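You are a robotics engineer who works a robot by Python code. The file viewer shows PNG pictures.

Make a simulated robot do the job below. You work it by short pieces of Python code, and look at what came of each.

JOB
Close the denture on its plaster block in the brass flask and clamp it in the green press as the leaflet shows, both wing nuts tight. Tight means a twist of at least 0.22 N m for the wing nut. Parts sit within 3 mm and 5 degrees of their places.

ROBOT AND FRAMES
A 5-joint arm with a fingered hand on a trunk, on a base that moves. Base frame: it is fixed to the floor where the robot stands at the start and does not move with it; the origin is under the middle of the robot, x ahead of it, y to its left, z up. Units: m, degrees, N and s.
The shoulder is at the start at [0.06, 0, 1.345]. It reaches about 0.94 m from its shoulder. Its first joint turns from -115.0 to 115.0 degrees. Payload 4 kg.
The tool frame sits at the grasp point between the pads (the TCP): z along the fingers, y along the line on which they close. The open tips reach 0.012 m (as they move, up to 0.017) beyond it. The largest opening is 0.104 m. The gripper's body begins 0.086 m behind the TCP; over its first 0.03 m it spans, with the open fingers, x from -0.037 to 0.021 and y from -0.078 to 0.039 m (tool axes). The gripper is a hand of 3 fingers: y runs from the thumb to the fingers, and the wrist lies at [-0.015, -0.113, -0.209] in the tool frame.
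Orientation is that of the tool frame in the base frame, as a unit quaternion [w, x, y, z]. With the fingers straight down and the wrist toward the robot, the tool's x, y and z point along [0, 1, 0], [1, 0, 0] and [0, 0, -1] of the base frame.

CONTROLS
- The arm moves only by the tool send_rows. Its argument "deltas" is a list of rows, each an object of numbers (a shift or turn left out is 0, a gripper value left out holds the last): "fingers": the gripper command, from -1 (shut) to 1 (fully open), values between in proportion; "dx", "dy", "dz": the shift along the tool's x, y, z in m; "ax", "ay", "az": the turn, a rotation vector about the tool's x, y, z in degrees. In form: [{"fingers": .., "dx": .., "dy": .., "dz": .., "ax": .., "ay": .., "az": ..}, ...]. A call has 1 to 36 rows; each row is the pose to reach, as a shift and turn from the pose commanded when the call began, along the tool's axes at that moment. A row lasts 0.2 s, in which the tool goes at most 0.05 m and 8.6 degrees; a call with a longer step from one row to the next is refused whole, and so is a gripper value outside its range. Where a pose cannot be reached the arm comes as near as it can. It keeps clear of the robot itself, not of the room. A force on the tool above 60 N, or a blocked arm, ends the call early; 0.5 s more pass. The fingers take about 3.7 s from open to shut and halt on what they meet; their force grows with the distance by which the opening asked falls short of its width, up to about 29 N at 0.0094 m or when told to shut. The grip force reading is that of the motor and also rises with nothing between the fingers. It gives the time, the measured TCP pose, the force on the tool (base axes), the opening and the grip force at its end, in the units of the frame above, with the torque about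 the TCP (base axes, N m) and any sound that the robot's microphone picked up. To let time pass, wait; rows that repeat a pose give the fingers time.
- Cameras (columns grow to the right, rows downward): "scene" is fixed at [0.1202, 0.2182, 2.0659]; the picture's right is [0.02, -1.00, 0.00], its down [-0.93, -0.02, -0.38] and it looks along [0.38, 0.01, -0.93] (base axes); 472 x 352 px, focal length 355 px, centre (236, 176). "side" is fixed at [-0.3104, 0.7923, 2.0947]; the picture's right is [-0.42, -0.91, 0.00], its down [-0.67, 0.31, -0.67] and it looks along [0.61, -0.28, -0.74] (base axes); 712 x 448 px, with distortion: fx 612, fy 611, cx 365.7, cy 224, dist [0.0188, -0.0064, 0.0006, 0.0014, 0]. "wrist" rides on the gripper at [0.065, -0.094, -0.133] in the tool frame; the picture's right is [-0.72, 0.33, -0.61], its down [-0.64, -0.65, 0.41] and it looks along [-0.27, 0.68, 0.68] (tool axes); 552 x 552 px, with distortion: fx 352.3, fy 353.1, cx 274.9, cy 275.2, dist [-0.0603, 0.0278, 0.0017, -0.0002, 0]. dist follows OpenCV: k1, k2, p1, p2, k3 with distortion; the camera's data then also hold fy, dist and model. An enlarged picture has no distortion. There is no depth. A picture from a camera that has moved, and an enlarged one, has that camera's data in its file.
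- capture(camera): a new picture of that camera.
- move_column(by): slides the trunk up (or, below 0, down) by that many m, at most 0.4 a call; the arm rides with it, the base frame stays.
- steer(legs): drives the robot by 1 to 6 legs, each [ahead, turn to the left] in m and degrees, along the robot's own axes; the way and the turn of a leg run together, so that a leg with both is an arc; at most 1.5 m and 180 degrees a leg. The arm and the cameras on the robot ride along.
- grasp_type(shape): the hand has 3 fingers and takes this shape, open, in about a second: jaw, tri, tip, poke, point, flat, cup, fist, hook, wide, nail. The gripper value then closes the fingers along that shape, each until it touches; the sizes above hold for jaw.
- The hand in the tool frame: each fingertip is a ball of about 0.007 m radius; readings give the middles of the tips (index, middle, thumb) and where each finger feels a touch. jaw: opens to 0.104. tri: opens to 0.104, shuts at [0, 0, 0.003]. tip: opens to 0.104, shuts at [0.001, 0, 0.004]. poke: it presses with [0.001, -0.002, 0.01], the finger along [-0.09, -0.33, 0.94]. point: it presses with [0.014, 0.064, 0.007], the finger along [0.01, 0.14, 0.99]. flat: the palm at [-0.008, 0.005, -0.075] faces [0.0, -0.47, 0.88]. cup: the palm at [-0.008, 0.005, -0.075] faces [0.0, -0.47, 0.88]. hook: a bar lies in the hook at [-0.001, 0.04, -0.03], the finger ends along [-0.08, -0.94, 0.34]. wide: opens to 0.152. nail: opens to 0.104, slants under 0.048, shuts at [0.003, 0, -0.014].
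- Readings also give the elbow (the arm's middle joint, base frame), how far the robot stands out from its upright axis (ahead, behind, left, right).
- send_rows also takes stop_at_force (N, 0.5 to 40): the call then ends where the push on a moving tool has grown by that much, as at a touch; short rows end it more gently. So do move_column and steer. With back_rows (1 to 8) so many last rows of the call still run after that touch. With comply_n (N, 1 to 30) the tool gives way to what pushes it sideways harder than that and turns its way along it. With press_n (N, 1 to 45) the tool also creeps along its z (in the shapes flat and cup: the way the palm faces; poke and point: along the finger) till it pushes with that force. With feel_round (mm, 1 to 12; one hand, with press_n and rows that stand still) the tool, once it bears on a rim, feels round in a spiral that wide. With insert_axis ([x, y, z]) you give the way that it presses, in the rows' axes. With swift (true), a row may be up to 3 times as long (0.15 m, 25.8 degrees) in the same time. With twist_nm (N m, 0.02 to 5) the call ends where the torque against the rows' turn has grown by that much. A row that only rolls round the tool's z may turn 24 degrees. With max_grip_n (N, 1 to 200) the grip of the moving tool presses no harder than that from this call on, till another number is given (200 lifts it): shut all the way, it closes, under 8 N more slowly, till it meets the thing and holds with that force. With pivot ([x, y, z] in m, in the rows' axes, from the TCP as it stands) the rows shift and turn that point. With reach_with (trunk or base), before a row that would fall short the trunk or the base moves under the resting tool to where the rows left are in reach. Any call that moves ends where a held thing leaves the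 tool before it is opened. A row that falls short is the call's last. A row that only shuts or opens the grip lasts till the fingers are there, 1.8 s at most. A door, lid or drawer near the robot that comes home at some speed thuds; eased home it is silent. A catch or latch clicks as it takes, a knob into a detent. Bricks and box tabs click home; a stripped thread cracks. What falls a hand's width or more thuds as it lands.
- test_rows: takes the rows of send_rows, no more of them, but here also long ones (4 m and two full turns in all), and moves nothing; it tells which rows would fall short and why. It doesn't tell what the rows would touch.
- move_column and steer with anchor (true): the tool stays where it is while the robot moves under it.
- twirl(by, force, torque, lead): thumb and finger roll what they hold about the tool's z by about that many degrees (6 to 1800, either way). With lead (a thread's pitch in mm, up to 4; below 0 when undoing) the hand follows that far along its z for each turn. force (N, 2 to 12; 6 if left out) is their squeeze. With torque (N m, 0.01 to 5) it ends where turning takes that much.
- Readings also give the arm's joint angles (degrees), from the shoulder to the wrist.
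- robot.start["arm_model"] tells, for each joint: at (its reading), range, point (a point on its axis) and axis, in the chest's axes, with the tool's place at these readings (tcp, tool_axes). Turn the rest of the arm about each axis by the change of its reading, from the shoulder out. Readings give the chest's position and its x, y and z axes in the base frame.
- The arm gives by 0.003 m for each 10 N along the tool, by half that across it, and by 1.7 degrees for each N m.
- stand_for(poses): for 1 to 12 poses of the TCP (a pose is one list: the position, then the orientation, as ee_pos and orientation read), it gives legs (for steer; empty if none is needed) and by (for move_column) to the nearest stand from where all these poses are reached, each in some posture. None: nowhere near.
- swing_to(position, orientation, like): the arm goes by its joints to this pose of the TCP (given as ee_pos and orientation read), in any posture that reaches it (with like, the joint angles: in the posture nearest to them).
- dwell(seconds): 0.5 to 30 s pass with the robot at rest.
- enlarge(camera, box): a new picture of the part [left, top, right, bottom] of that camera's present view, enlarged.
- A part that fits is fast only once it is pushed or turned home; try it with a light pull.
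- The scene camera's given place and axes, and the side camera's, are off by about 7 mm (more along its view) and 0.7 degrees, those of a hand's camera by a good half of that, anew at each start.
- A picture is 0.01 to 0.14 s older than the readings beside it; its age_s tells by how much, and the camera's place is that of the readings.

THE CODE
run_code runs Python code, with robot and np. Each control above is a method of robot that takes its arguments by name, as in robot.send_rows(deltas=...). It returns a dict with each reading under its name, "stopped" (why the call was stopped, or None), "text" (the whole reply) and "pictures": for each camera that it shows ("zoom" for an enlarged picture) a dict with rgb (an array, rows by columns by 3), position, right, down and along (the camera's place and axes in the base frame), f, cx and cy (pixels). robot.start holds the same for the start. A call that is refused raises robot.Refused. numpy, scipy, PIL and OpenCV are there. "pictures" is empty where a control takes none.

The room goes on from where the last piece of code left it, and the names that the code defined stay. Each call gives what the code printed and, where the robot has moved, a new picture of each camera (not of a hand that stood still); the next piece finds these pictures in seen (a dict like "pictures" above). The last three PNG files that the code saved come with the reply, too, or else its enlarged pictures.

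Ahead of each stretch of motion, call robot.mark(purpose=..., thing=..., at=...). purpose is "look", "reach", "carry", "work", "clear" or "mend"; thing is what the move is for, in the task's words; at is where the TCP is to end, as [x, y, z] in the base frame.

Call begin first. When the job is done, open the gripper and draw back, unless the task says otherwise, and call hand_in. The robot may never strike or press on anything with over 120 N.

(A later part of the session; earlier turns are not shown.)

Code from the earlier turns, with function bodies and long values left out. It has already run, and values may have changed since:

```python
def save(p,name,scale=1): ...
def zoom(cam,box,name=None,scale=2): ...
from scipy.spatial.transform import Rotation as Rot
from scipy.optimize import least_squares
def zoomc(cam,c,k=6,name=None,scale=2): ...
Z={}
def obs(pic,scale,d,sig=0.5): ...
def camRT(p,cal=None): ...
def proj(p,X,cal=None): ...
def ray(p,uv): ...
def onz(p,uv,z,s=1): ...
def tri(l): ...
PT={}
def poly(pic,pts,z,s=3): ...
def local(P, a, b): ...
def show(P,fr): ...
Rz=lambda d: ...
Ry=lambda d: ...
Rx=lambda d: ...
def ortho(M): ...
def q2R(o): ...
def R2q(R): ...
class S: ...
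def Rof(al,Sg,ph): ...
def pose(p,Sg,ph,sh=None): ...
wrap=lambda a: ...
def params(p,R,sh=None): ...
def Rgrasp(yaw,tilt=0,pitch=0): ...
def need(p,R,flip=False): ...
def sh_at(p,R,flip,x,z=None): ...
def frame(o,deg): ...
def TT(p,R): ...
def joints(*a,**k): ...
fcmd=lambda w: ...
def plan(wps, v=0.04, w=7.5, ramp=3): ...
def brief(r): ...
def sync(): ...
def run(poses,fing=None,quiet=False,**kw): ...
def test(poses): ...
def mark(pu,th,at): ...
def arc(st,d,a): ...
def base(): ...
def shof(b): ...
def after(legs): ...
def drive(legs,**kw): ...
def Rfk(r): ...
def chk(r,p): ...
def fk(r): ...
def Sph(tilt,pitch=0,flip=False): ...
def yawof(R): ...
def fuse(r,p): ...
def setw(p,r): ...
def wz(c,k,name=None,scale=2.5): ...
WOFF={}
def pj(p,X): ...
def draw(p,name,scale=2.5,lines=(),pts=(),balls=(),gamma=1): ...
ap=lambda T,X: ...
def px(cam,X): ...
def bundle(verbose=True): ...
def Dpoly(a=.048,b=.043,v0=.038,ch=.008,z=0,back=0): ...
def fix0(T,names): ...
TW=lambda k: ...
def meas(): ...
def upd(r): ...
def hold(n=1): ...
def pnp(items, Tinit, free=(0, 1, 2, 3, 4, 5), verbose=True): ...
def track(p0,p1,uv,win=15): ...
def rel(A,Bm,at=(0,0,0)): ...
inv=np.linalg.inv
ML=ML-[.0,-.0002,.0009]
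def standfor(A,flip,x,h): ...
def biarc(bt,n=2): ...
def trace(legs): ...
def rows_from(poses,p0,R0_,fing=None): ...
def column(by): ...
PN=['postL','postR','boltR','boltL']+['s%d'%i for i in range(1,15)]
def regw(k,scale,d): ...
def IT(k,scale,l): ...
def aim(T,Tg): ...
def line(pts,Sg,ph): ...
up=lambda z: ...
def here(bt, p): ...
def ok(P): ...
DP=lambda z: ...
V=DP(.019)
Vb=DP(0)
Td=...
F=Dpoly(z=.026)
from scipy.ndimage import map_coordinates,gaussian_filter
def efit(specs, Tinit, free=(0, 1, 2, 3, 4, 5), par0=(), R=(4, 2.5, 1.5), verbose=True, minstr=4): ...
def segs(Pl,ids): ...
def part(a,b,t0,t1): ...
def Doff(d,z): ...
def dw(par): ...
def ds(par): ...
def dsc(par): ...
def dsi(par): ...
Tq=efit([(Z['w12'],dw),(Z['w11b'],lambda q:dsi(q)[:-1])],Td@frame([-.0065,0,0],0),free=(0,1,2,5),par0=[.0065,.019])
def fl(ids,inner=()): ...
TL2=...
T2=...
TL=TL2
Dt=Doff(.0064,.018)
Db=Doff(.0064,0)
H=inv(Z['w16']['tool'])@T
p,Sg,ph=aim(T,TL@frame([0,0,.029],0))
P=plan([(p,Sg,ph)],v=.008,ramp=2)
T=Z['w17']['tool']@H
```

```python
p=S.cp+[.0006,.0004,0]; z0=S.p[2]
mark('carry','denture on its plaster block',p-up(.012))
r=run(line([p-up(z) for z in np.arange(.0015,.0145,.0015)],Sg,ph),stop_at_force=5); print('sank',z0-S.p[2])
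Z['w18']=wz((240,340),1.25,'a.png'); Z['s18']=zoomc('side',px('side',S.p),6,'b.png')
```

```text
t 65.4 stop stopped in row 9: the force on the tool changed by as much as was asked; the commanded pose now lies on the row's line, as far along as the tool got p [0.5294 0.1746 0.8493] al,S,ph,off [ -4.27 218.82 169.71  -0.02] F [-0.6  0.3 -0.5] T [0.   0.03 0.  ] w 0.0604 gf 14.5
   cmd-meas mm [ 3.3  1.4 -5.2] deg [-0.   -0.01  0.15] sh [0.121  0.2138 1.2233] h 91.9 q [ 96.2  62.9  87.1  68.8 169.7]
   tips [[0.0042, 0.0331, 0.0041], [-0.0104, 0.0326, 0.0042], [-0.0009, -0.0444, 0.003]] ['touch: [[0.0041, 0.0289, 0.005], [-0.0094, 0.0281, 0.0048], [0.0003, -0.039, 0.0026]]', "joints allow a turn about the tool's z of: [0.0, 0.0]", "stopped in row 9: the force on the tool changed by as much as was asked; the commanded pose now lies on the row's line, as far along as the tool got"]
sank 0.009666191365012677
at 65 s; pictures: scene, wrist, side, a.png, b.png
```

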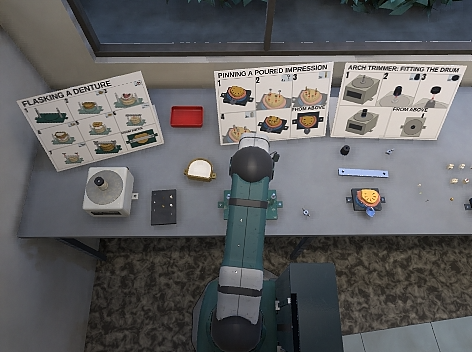

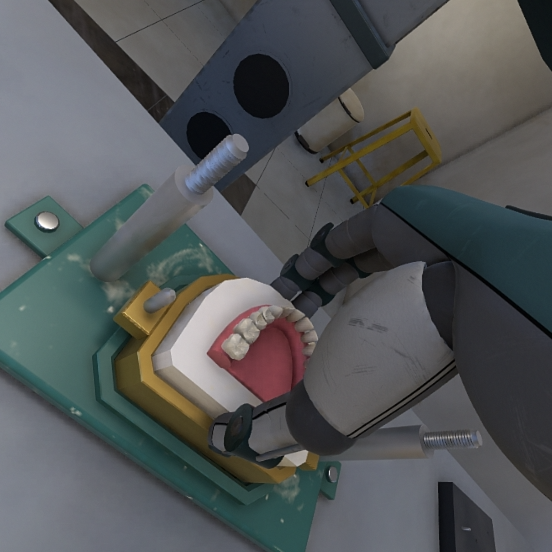

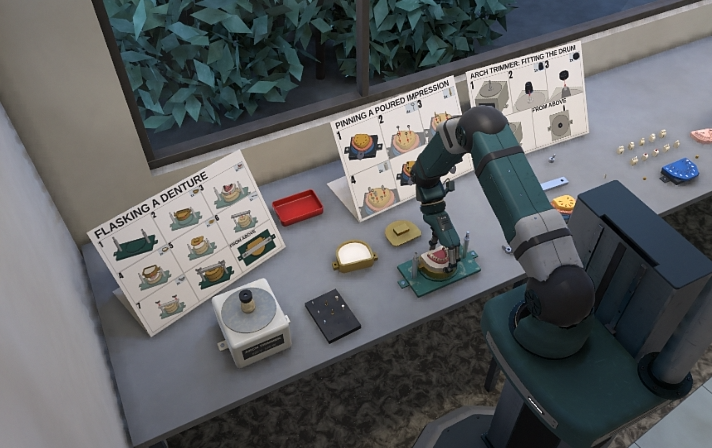

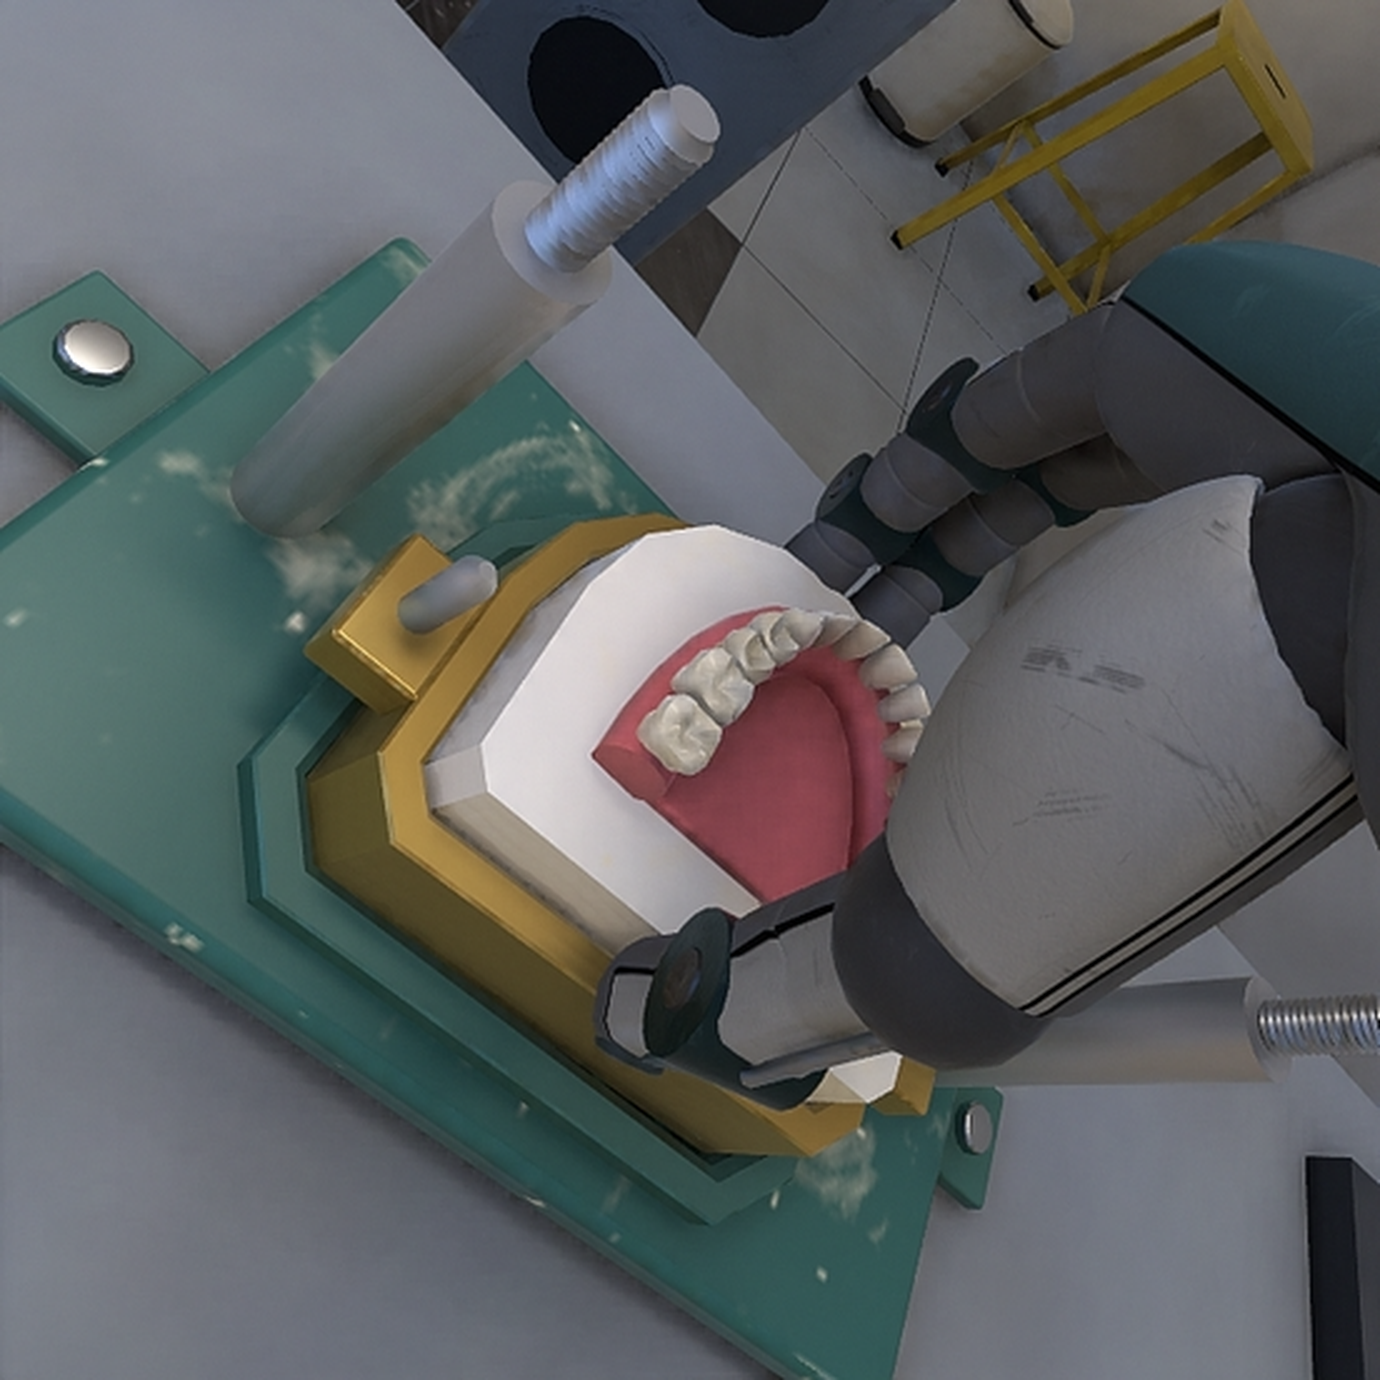

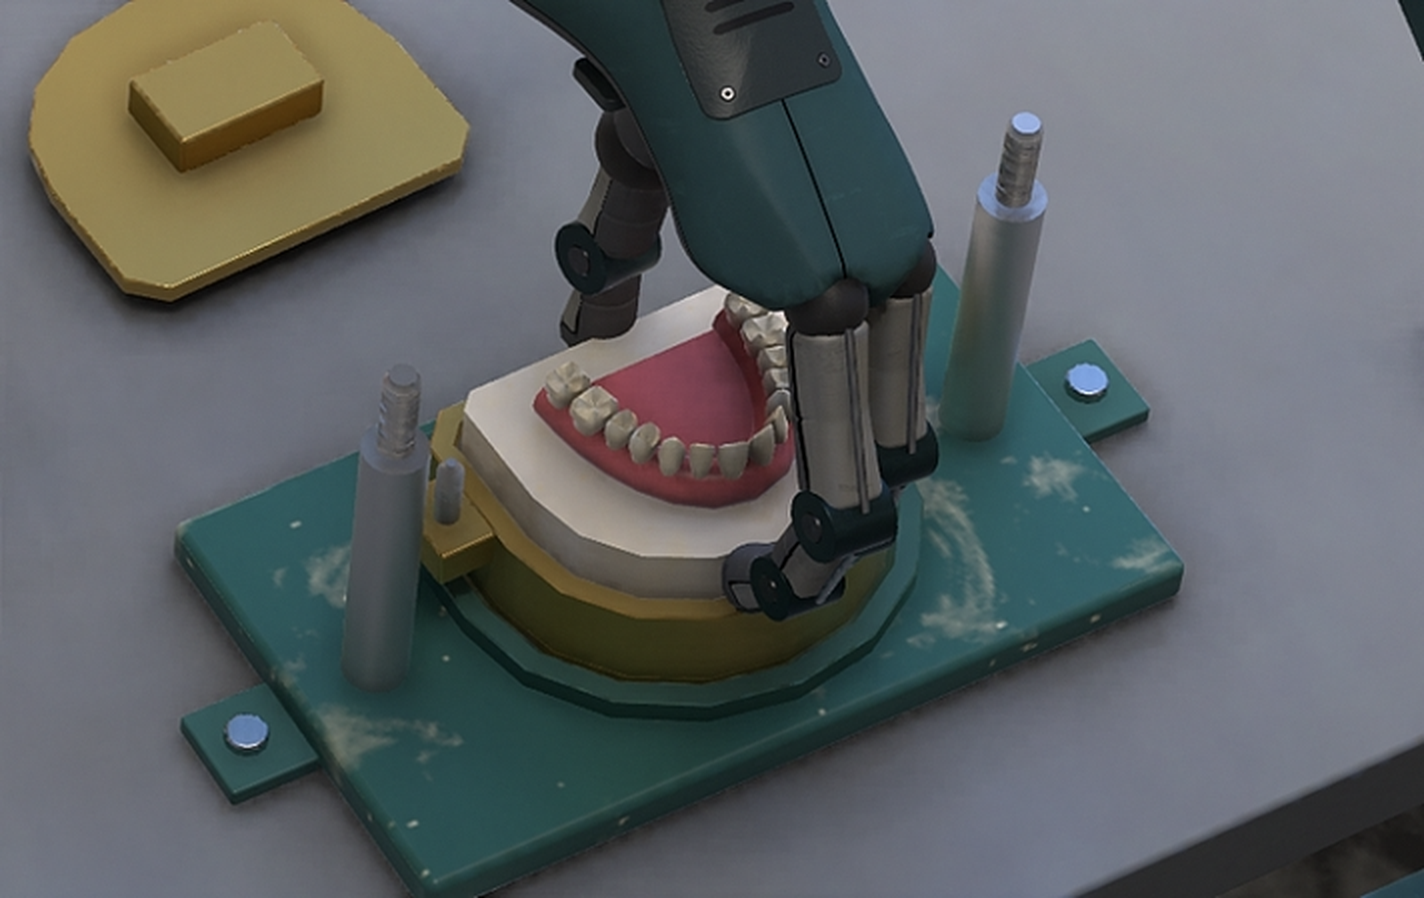

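```python
mark('clear','denture on its plaster block',S.cp)
run(hold(1),fing=fcmd(.080))
T=TL@frame([0,0,.0045],0)
Z['w19']=wz((240,340),1.25); Z['s19']=zoomc('side',px('side',S.p),6)
draw(Z['w19'],'a.png',2.5,lines=[ap(T,Dt)]); draw(Z['s19'],'b.png',2,lines=[ap(T,Dt)])
```

```text
t 66.7 stop None p [0.5299 0.1745 0.8487] al,S,ph,off [ -4.3  218.75 169.68   0.  ] F [-0.6  0.3  0.1] T [-0.01 -0.01  0.  ] w 0.0808 gf 0.0
   cmd-meas mm [-0.5  0.2  0.6] deg [-0.03  0.07  0.03] sh [0.1211 0.2138 1.2234] h 91.9 q [ 96.2  63.   87.   68.7 169.7]
   tips [[0.0056, 0.0478, 0.0042], [-0.0112, 0.0471, 0.0039], [0.0003, -0.0478, 0.0038]] ['mean force: [0.18, 0.03, -0.15]', "joints allow a turn about the tool's z of: [0.0, 0.0]"]
at 67 s; pictures: scene, wrist, side, a.png, b.png
```

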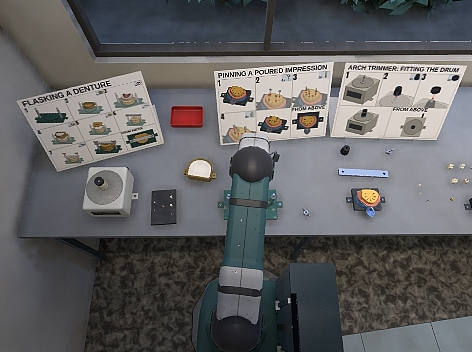

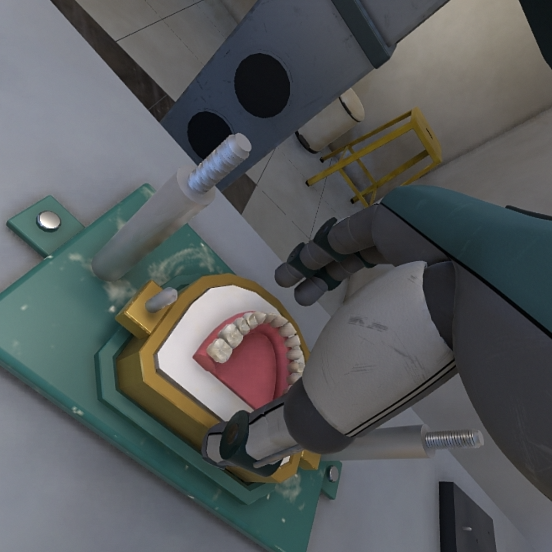

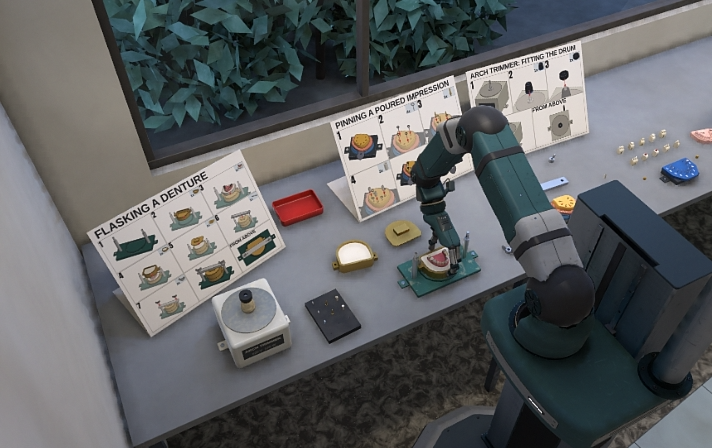

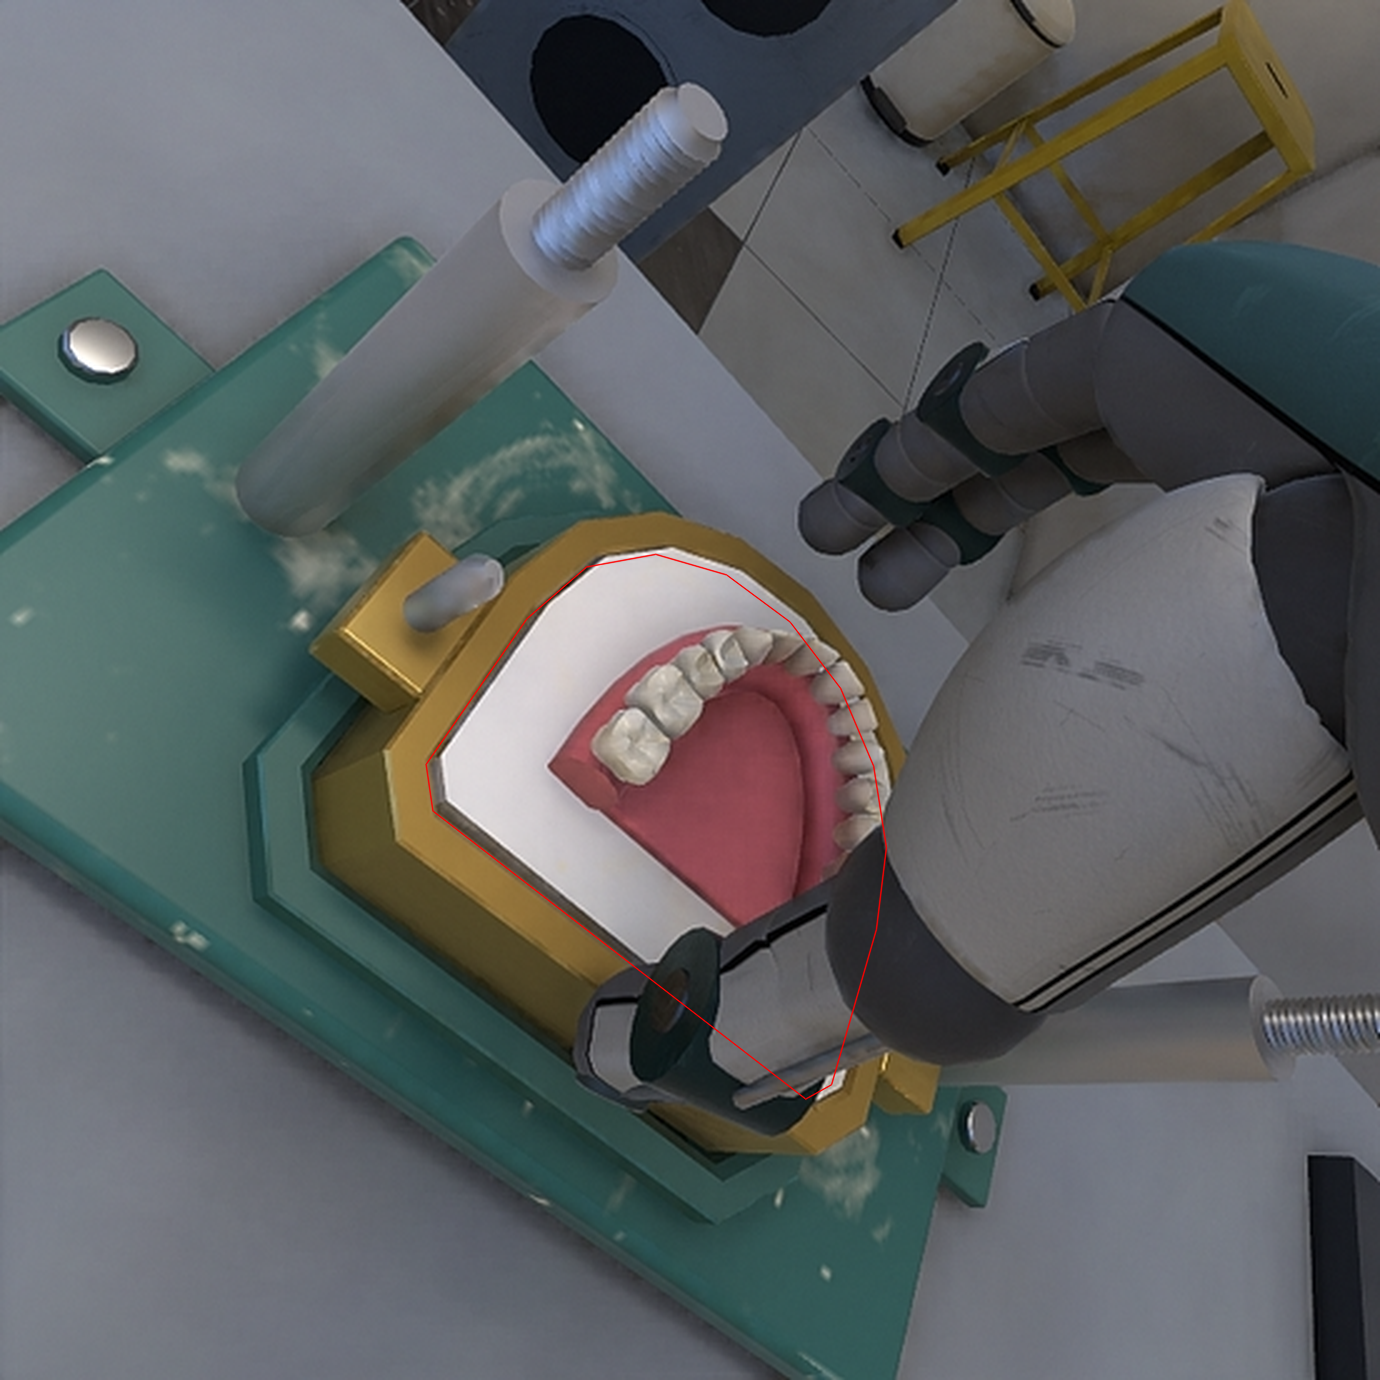

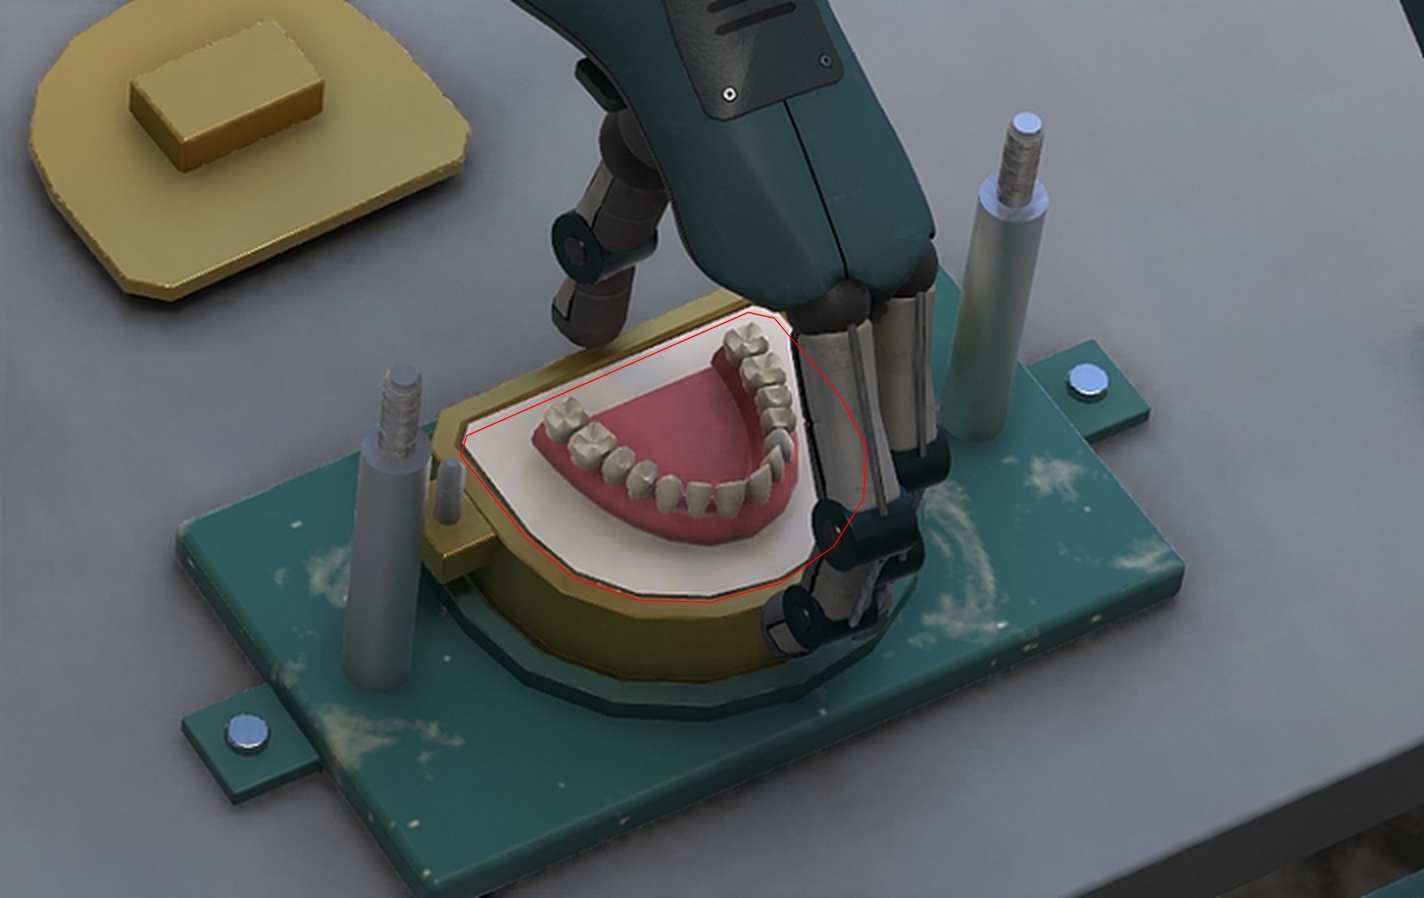

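```python
regw('w19',2.5,dict(postR=(702,113),boltR=(102,346),boltL=(981,1125),s7=(826,1273),s14=(579,426)))
T=pnp(IT('w19',2.5,[(Dt[1],(444,801)),(Dt[2],(440,757)),(Dt[4],(599,561)),(Dt[5],(666,548)),(Dt[6],(736,569)),(Dt[0],(818,1101)),(Dt[12],(842,1087))])+IT('s19',2,[(Dt[0],(469,426)),(Dt[12],(463,447)),(Dt[1],(751,307)),(Dt[2],(779,314)),(Dt[10],(574,570)),(Dt[9],(637,593)),(Dt[8],(709,595))]),T); print(rel(TL,T,(.04,0,.018)),ap(T,[.04,0,.018]))
print('on table top',PT['de_b'][2],'floor on table',PT['f2'][2],'plate',PT['s1'][2],'rim on table',PT['lo_b'][2],'table',PT['ri_ab'][2])
for tilt in (7,-7):
    G=TT([.0405,0,.026],Rgrasp(0,tilt)); A1=TW('ring')@G; A2=TL@frame([0,0,.0255],0)@G
    print(tilt,standfor(A1,False,.115,92),need(A1[:3,3],A1[:3,:3])[1],standfor(A2,True,.125,92),need(A2[:3,3],A2[:3,:3],True)[1])
    G=TT([.040,0,.020],Rgrasp(0,tilt)); A1=TW('lid')@G; A2=TL@frame([0,0,.05],0)@G
    print(' lid',standfor(A1,False,.12,92),need(A1[:3,3],A1[:3,:3])[1],standfor(A2,True,.122,92),need(A2[:3,3],A2[:3,:3],True)[1])
print(base())
```

```text
reg [ 0.0003 -0.     -0.0006  0.0008 -0.0007  0.0007] [ 0.3  0.1 -1.1  0.1 -0.1  0.4  0.1 -0.3  0.6 -0.5]
pnp res [0.3 1.2 0.3 1.  1.3 1.1 1.  0.4 0.7 0.4 0.7 0.2 0.2 0.6]
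(array([ 0.27, -0.18,  7.16]), array([-0.29,  0.15, -0.7 ])) [0.5341 0.1759 0.8378]
on table top 0.8202004868413866 floor on table 0.8050684885161998 plate 0.812464763275023 rim on table 0.8265159276822578 table 0.8012407237047353
7 [ 0.1171  0.2731 92.    ] 1.3839951441649134 [ 0.1271  0.044  92.    ] 12.982519607991406
 lid [ 0.1221 -0.0211 92.    ] 14.333995144164902 [ 0.1241  0.0433 92.    ] 12.982519607991406
-7 [ 0.1171  0.4687 92.    ] -16.992884108915973 [ 0.1271  0.1619 92.    ] -5.334155021499896
 lid [ 0.1221  0.1807 92.    ] -4.042884108915985 [ 0.1241  0.1623 92.    ] -5.334155021499896
[ 0.1231  0.1538 91.9313]
at 67 s; pictures: none, as the robot has not moved
```

```python
G=TT([.0405,0,.026],Rgrasp(0,7)); A1=TW('ring')@G; bt=standfor(A1,False,.117,91.9); S1,ph1=Sph(7)
tg=here(bt,np.r_[A1[:2,3],.95]); print(tg)
_,Sg,ph,_=params(S.cp,S.cR)
P=plan([(S.cp+up(.05),Sg,ph),(S.cp+up(.10),Sg,ph),(S.cp*.8+tg*.2+up(.115),Sg-10,ph-20),(S.cp*.2+tg*.8+up(.055),S1+12,ph1+25),(tg,S1,ph1)],v=.04,w=8.2); assert ok(P)
def tipmin(P,tips=None):
    tips=np.array([[.006,.062,.003],[-.011,.062,.003],[0,-.06,.002]]) if tips is None else tips
    X=np.array([ap(TT(*x),tips) for x in P]); d=9
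    for n in ('postL','postR'):
        q=PT[n]; d=min(d,np.hypot(np.linalg.norm(X[...,:2]-q[:2],axis=-1),np.clip(X[...,2]-q[2],0,None)).min())
    return d
print(tipmin(P)); assert tipmin(P)>.035
mark('reach','upper half (ring) of the brass flask',A1[:3,3])
run(P,fing=[None]*3+[1]*(len(P)-3),max_grip_n=200)
drive([[bt[1]-base()[1]+.001,0]])
Z['w20']=wz((170,390),2); draw(Z['w20'],'a.png',2.5,lines=[ap(TW('ring'),Dpoly(z=.030))])
Z['s20']=zoomc('side',(439,263),6,'b.png',2); Z['c20']=zoomc('scene',(250,204),6,'c.png',3)
```

```text
[0.6704 0.2492 0.95  ]
27 rows [ 90.516   33.1051  88.1618 -12.2098  11.535    0.4348] [ 96.2113  61.0948 115.2552  76.5462 169.7097   0.5506] True
0.07517008184760093
t 72.4 stop None p [0.6715 0.2476 0.949 ] al,S,ph,off [  1.27 142.49  11.28  -0.02] F [ 0.6  0.8 -0.4] T [-0.02 -0.01 -0.01] w 0.0978 gf 0.1
   cmd-meas mm [-1.1  1.6  1. ] deg [ 0.17 -0.05 -0.04] sh [0.1211 0.2138 1.2234] h 91.9 q [ 90.7  40.1 114.5 -12.1  11.3]
   tips [[0.0061, 0.0552, 0.0034], [-0.0118, 0.0582, 0.004], [-0.0003, -0.0596, 0.001]] ["joints allow a turn about the tool's z of: [0.0, 0.0]"]
t 74.6 stop None p [0.668  0.3674 0.9499] al,S,ph,off [  1.21 142.47  11.34  -0.01] F [0.1 1.  0.5] T [-0.02 -0.01  0.02] w 0.0978 gf 0.1
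   cmd-meas mm [-1.1  1.6  1. ] deg [ 0.17 -0.05 -0.04] sh [0.1166 0.3341 1.2242] h 91.9 q [ 90.7  40.  114.5 -12.1  11.4]
   tips [[0.0061, 0.0552, 0.0034], [-0.0118, 0.0582, 0.004], [-0.0003, -0.0596, 0.001]] []
   base [ 0.1186  0.2741 91.9313] planned [ 0.119   0.2741 91.9313]
at 76 s; pictures: scene, wrist, side, a.png, b.png, c.png
```

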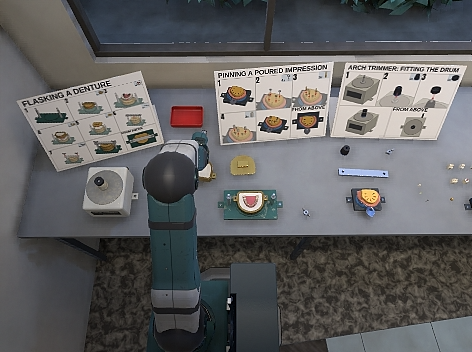

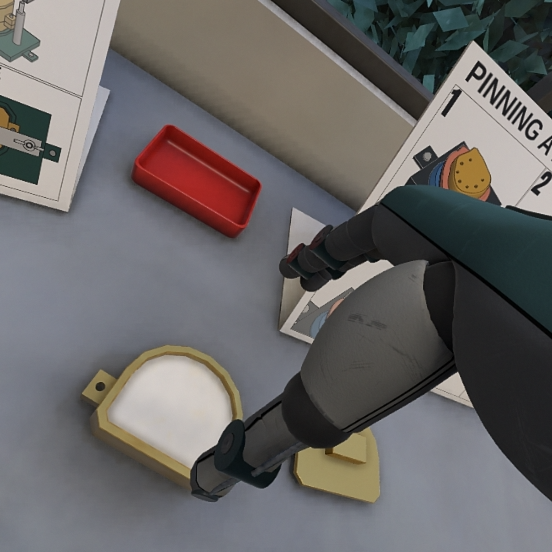

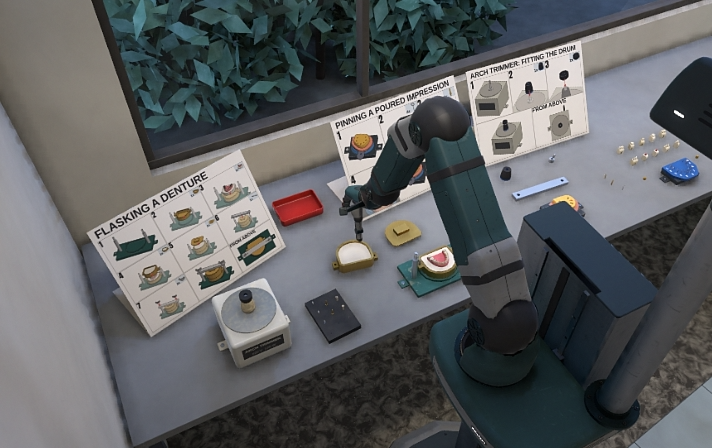

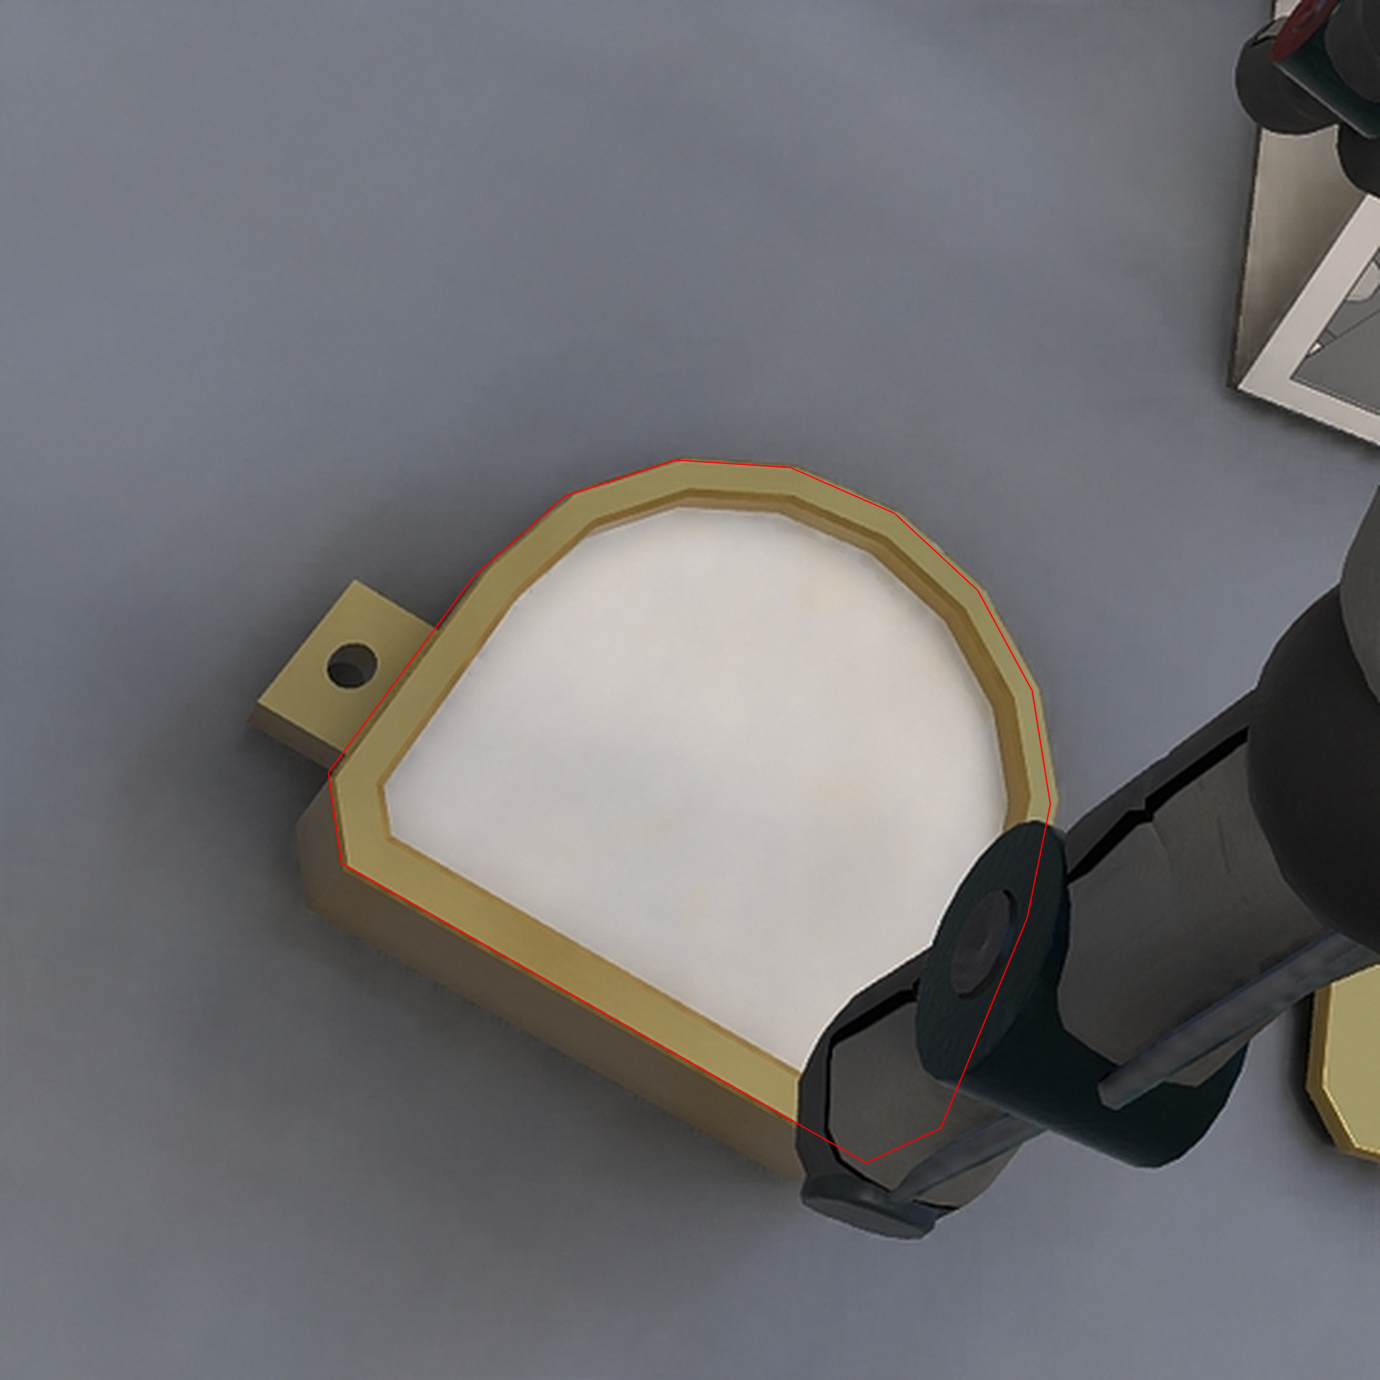

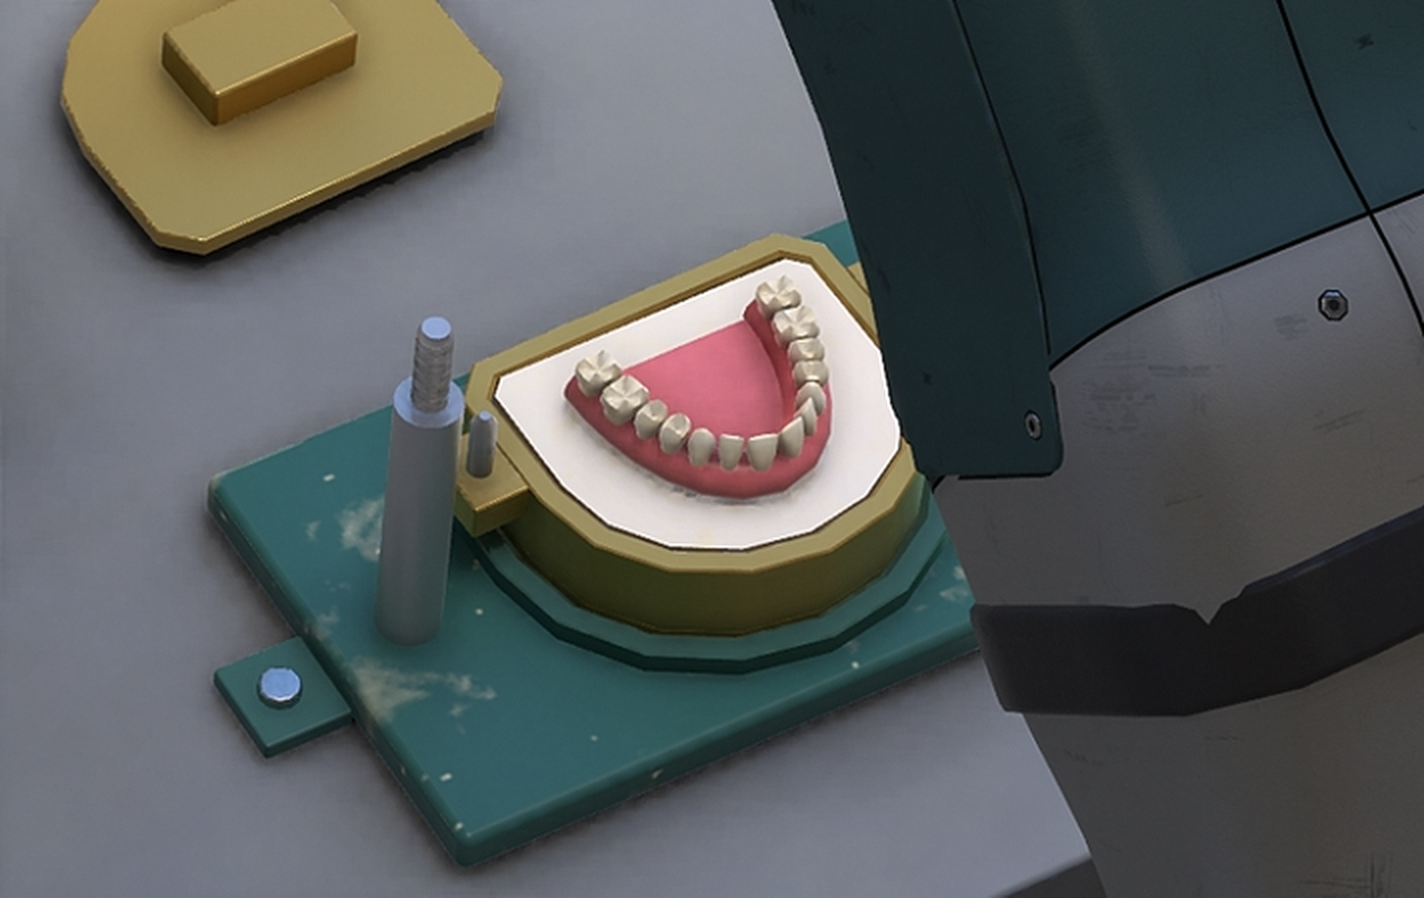

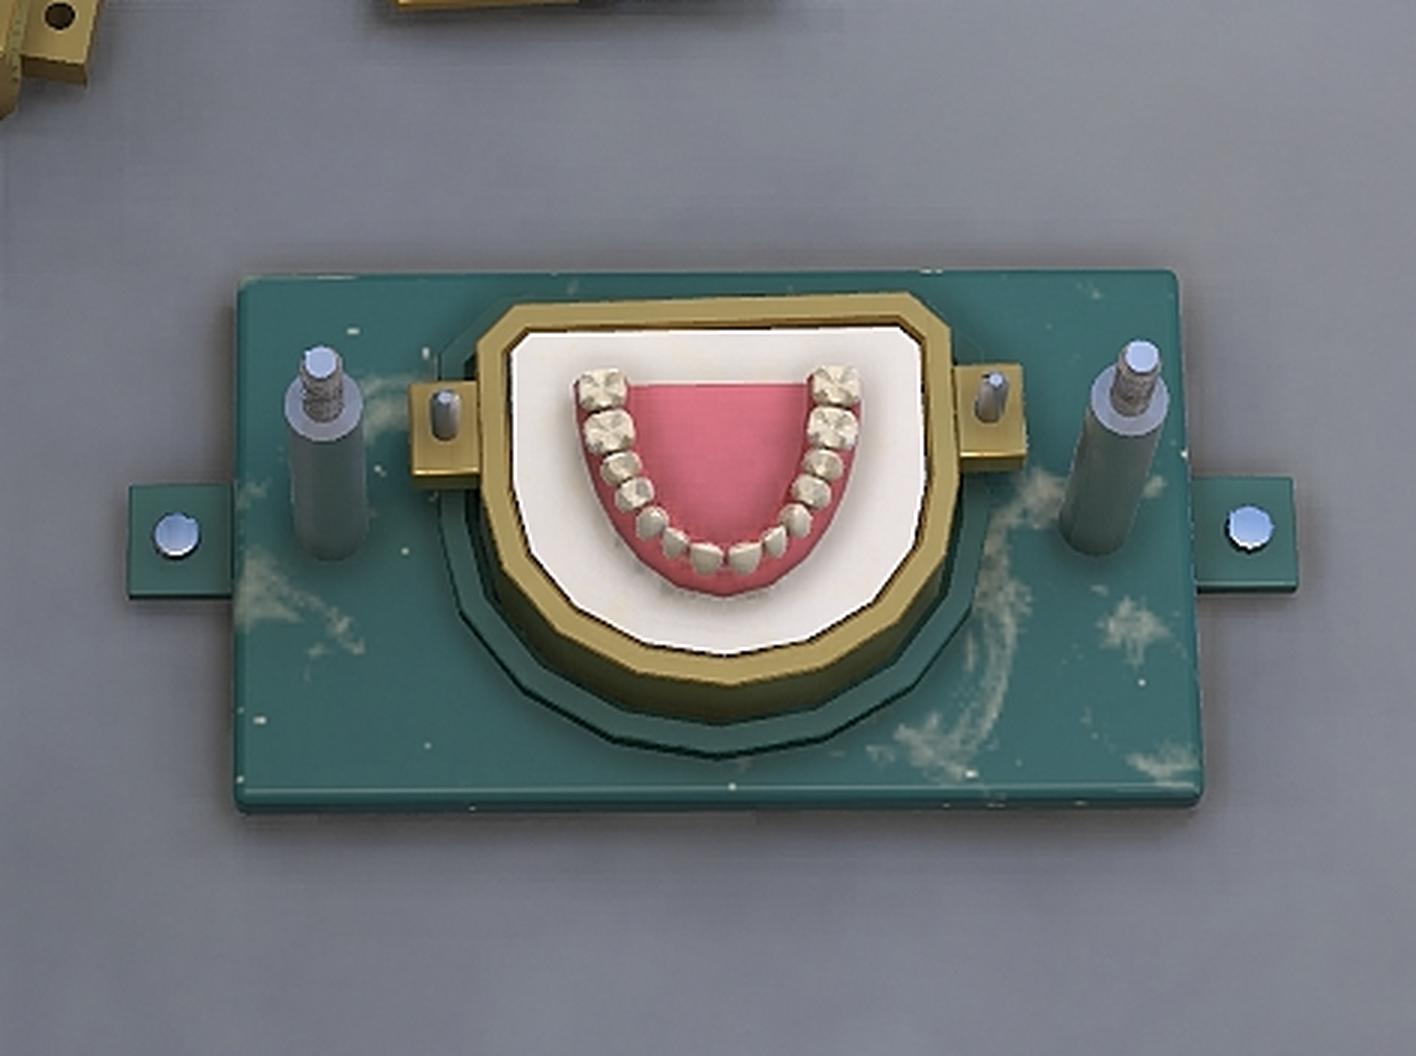

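```python
obs('w20',2.5,dict(holeL=(353,665.5),leaf2=(1239,387)),1.0)
S.cp=S.p.copy()
pg=ap(TW('ring'),[.0425,.001,.0265]); P=plan([(pg+up(.03),S1,ph1),(pg,S1,ph1)],v=.028,ramp=3); assert ok(P)
mark('reach','upper half (ring) of the brass flask',pg); run(P,fing=fcmd(.098))
X=ap(inv(TW('ring'))@TT(S.p,S.R),S.tips); print(X)
Z['w21']=wz((270,350),1.6)
r=run(hold(1),fing=-1)
Z['w22']=wz((270,350),1.6); draw(Z['w22'],'a.png',2.5,gamma=.8)
Z['s22']=zoomc('side',px('side',S.p),6); draw(Z['s22'],'b.png',2,gamma=.8)
```

```text
7 rows [ 90.5766  41.3233 106.7331 -23.1976  11.4354   0.4403] [ 90.7059  58.9072 114.1096 -13.0122  11.535    0.4742] True
t 78.0 stop None p [0.6662 0.3692 0.8259] al,S,ph,off [  1.46 142.54  11.53  -0.07] F [ 0.1  0.  -0.9] T [-0.02  0.01 -0.01] w 0.0966 gf 0.0
   cmd-meas mm [ 2.3 -0.2  1.6] deg [ 0.06 -0.1  -0.06] sh [0.1167 0.3337 1.2242] h 91.9 q [ 90.5  58.9 107.1 -23.5  11.5]
   tips [[0.0057, 0.0557, 0.0034], [-0.0109, 0.0565, 0.0047], [0.0005, -0.0571, 0.0023]] ["joints allow a turn about the tool's z of: [0.0, 0.0]"]
[[ 0.0959  0.007   0.0221]
 [ 0.0967 -0.0093  0.0188]
 [-0.0169  0.0017  0.0227]]
t 79.8 stop None p [0.6662 0.3691 0.826 ] al,S,ph,off [  1.46 142.51  11.45  -0.08] F [-0.6  0.1  0. ] T [-0.01 -0.03  0.03] w 0.0796 gf 29.2
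   cmd-meas mm [ 2.3 -0.2  1.5] deg [ 0.12 -0.07 -0.13] sh [0.1166 0.3337 1.2242] h 91.9 q [ 90.5  58.9 107.1 -23.5  11.4]
   tips [[0.0056, 0.0431, 0.0042], [-0.0111, 0.0429, 0.0041], [-0.0002, -0.0473, 0.0034]] ['mean force: [-0.01, 0.35, -0.06]', 'touch: [[0.0052, 0.0391, 0.004], [-0.0104, 0.0376, 0.0043], [0.0, -0.0428, 0.0012]]', "joints allow a turn about the tool's z of: [0.0, 0.0]"]
at 80 s; pictures: scene, wrist, side, a.png, b.png
```

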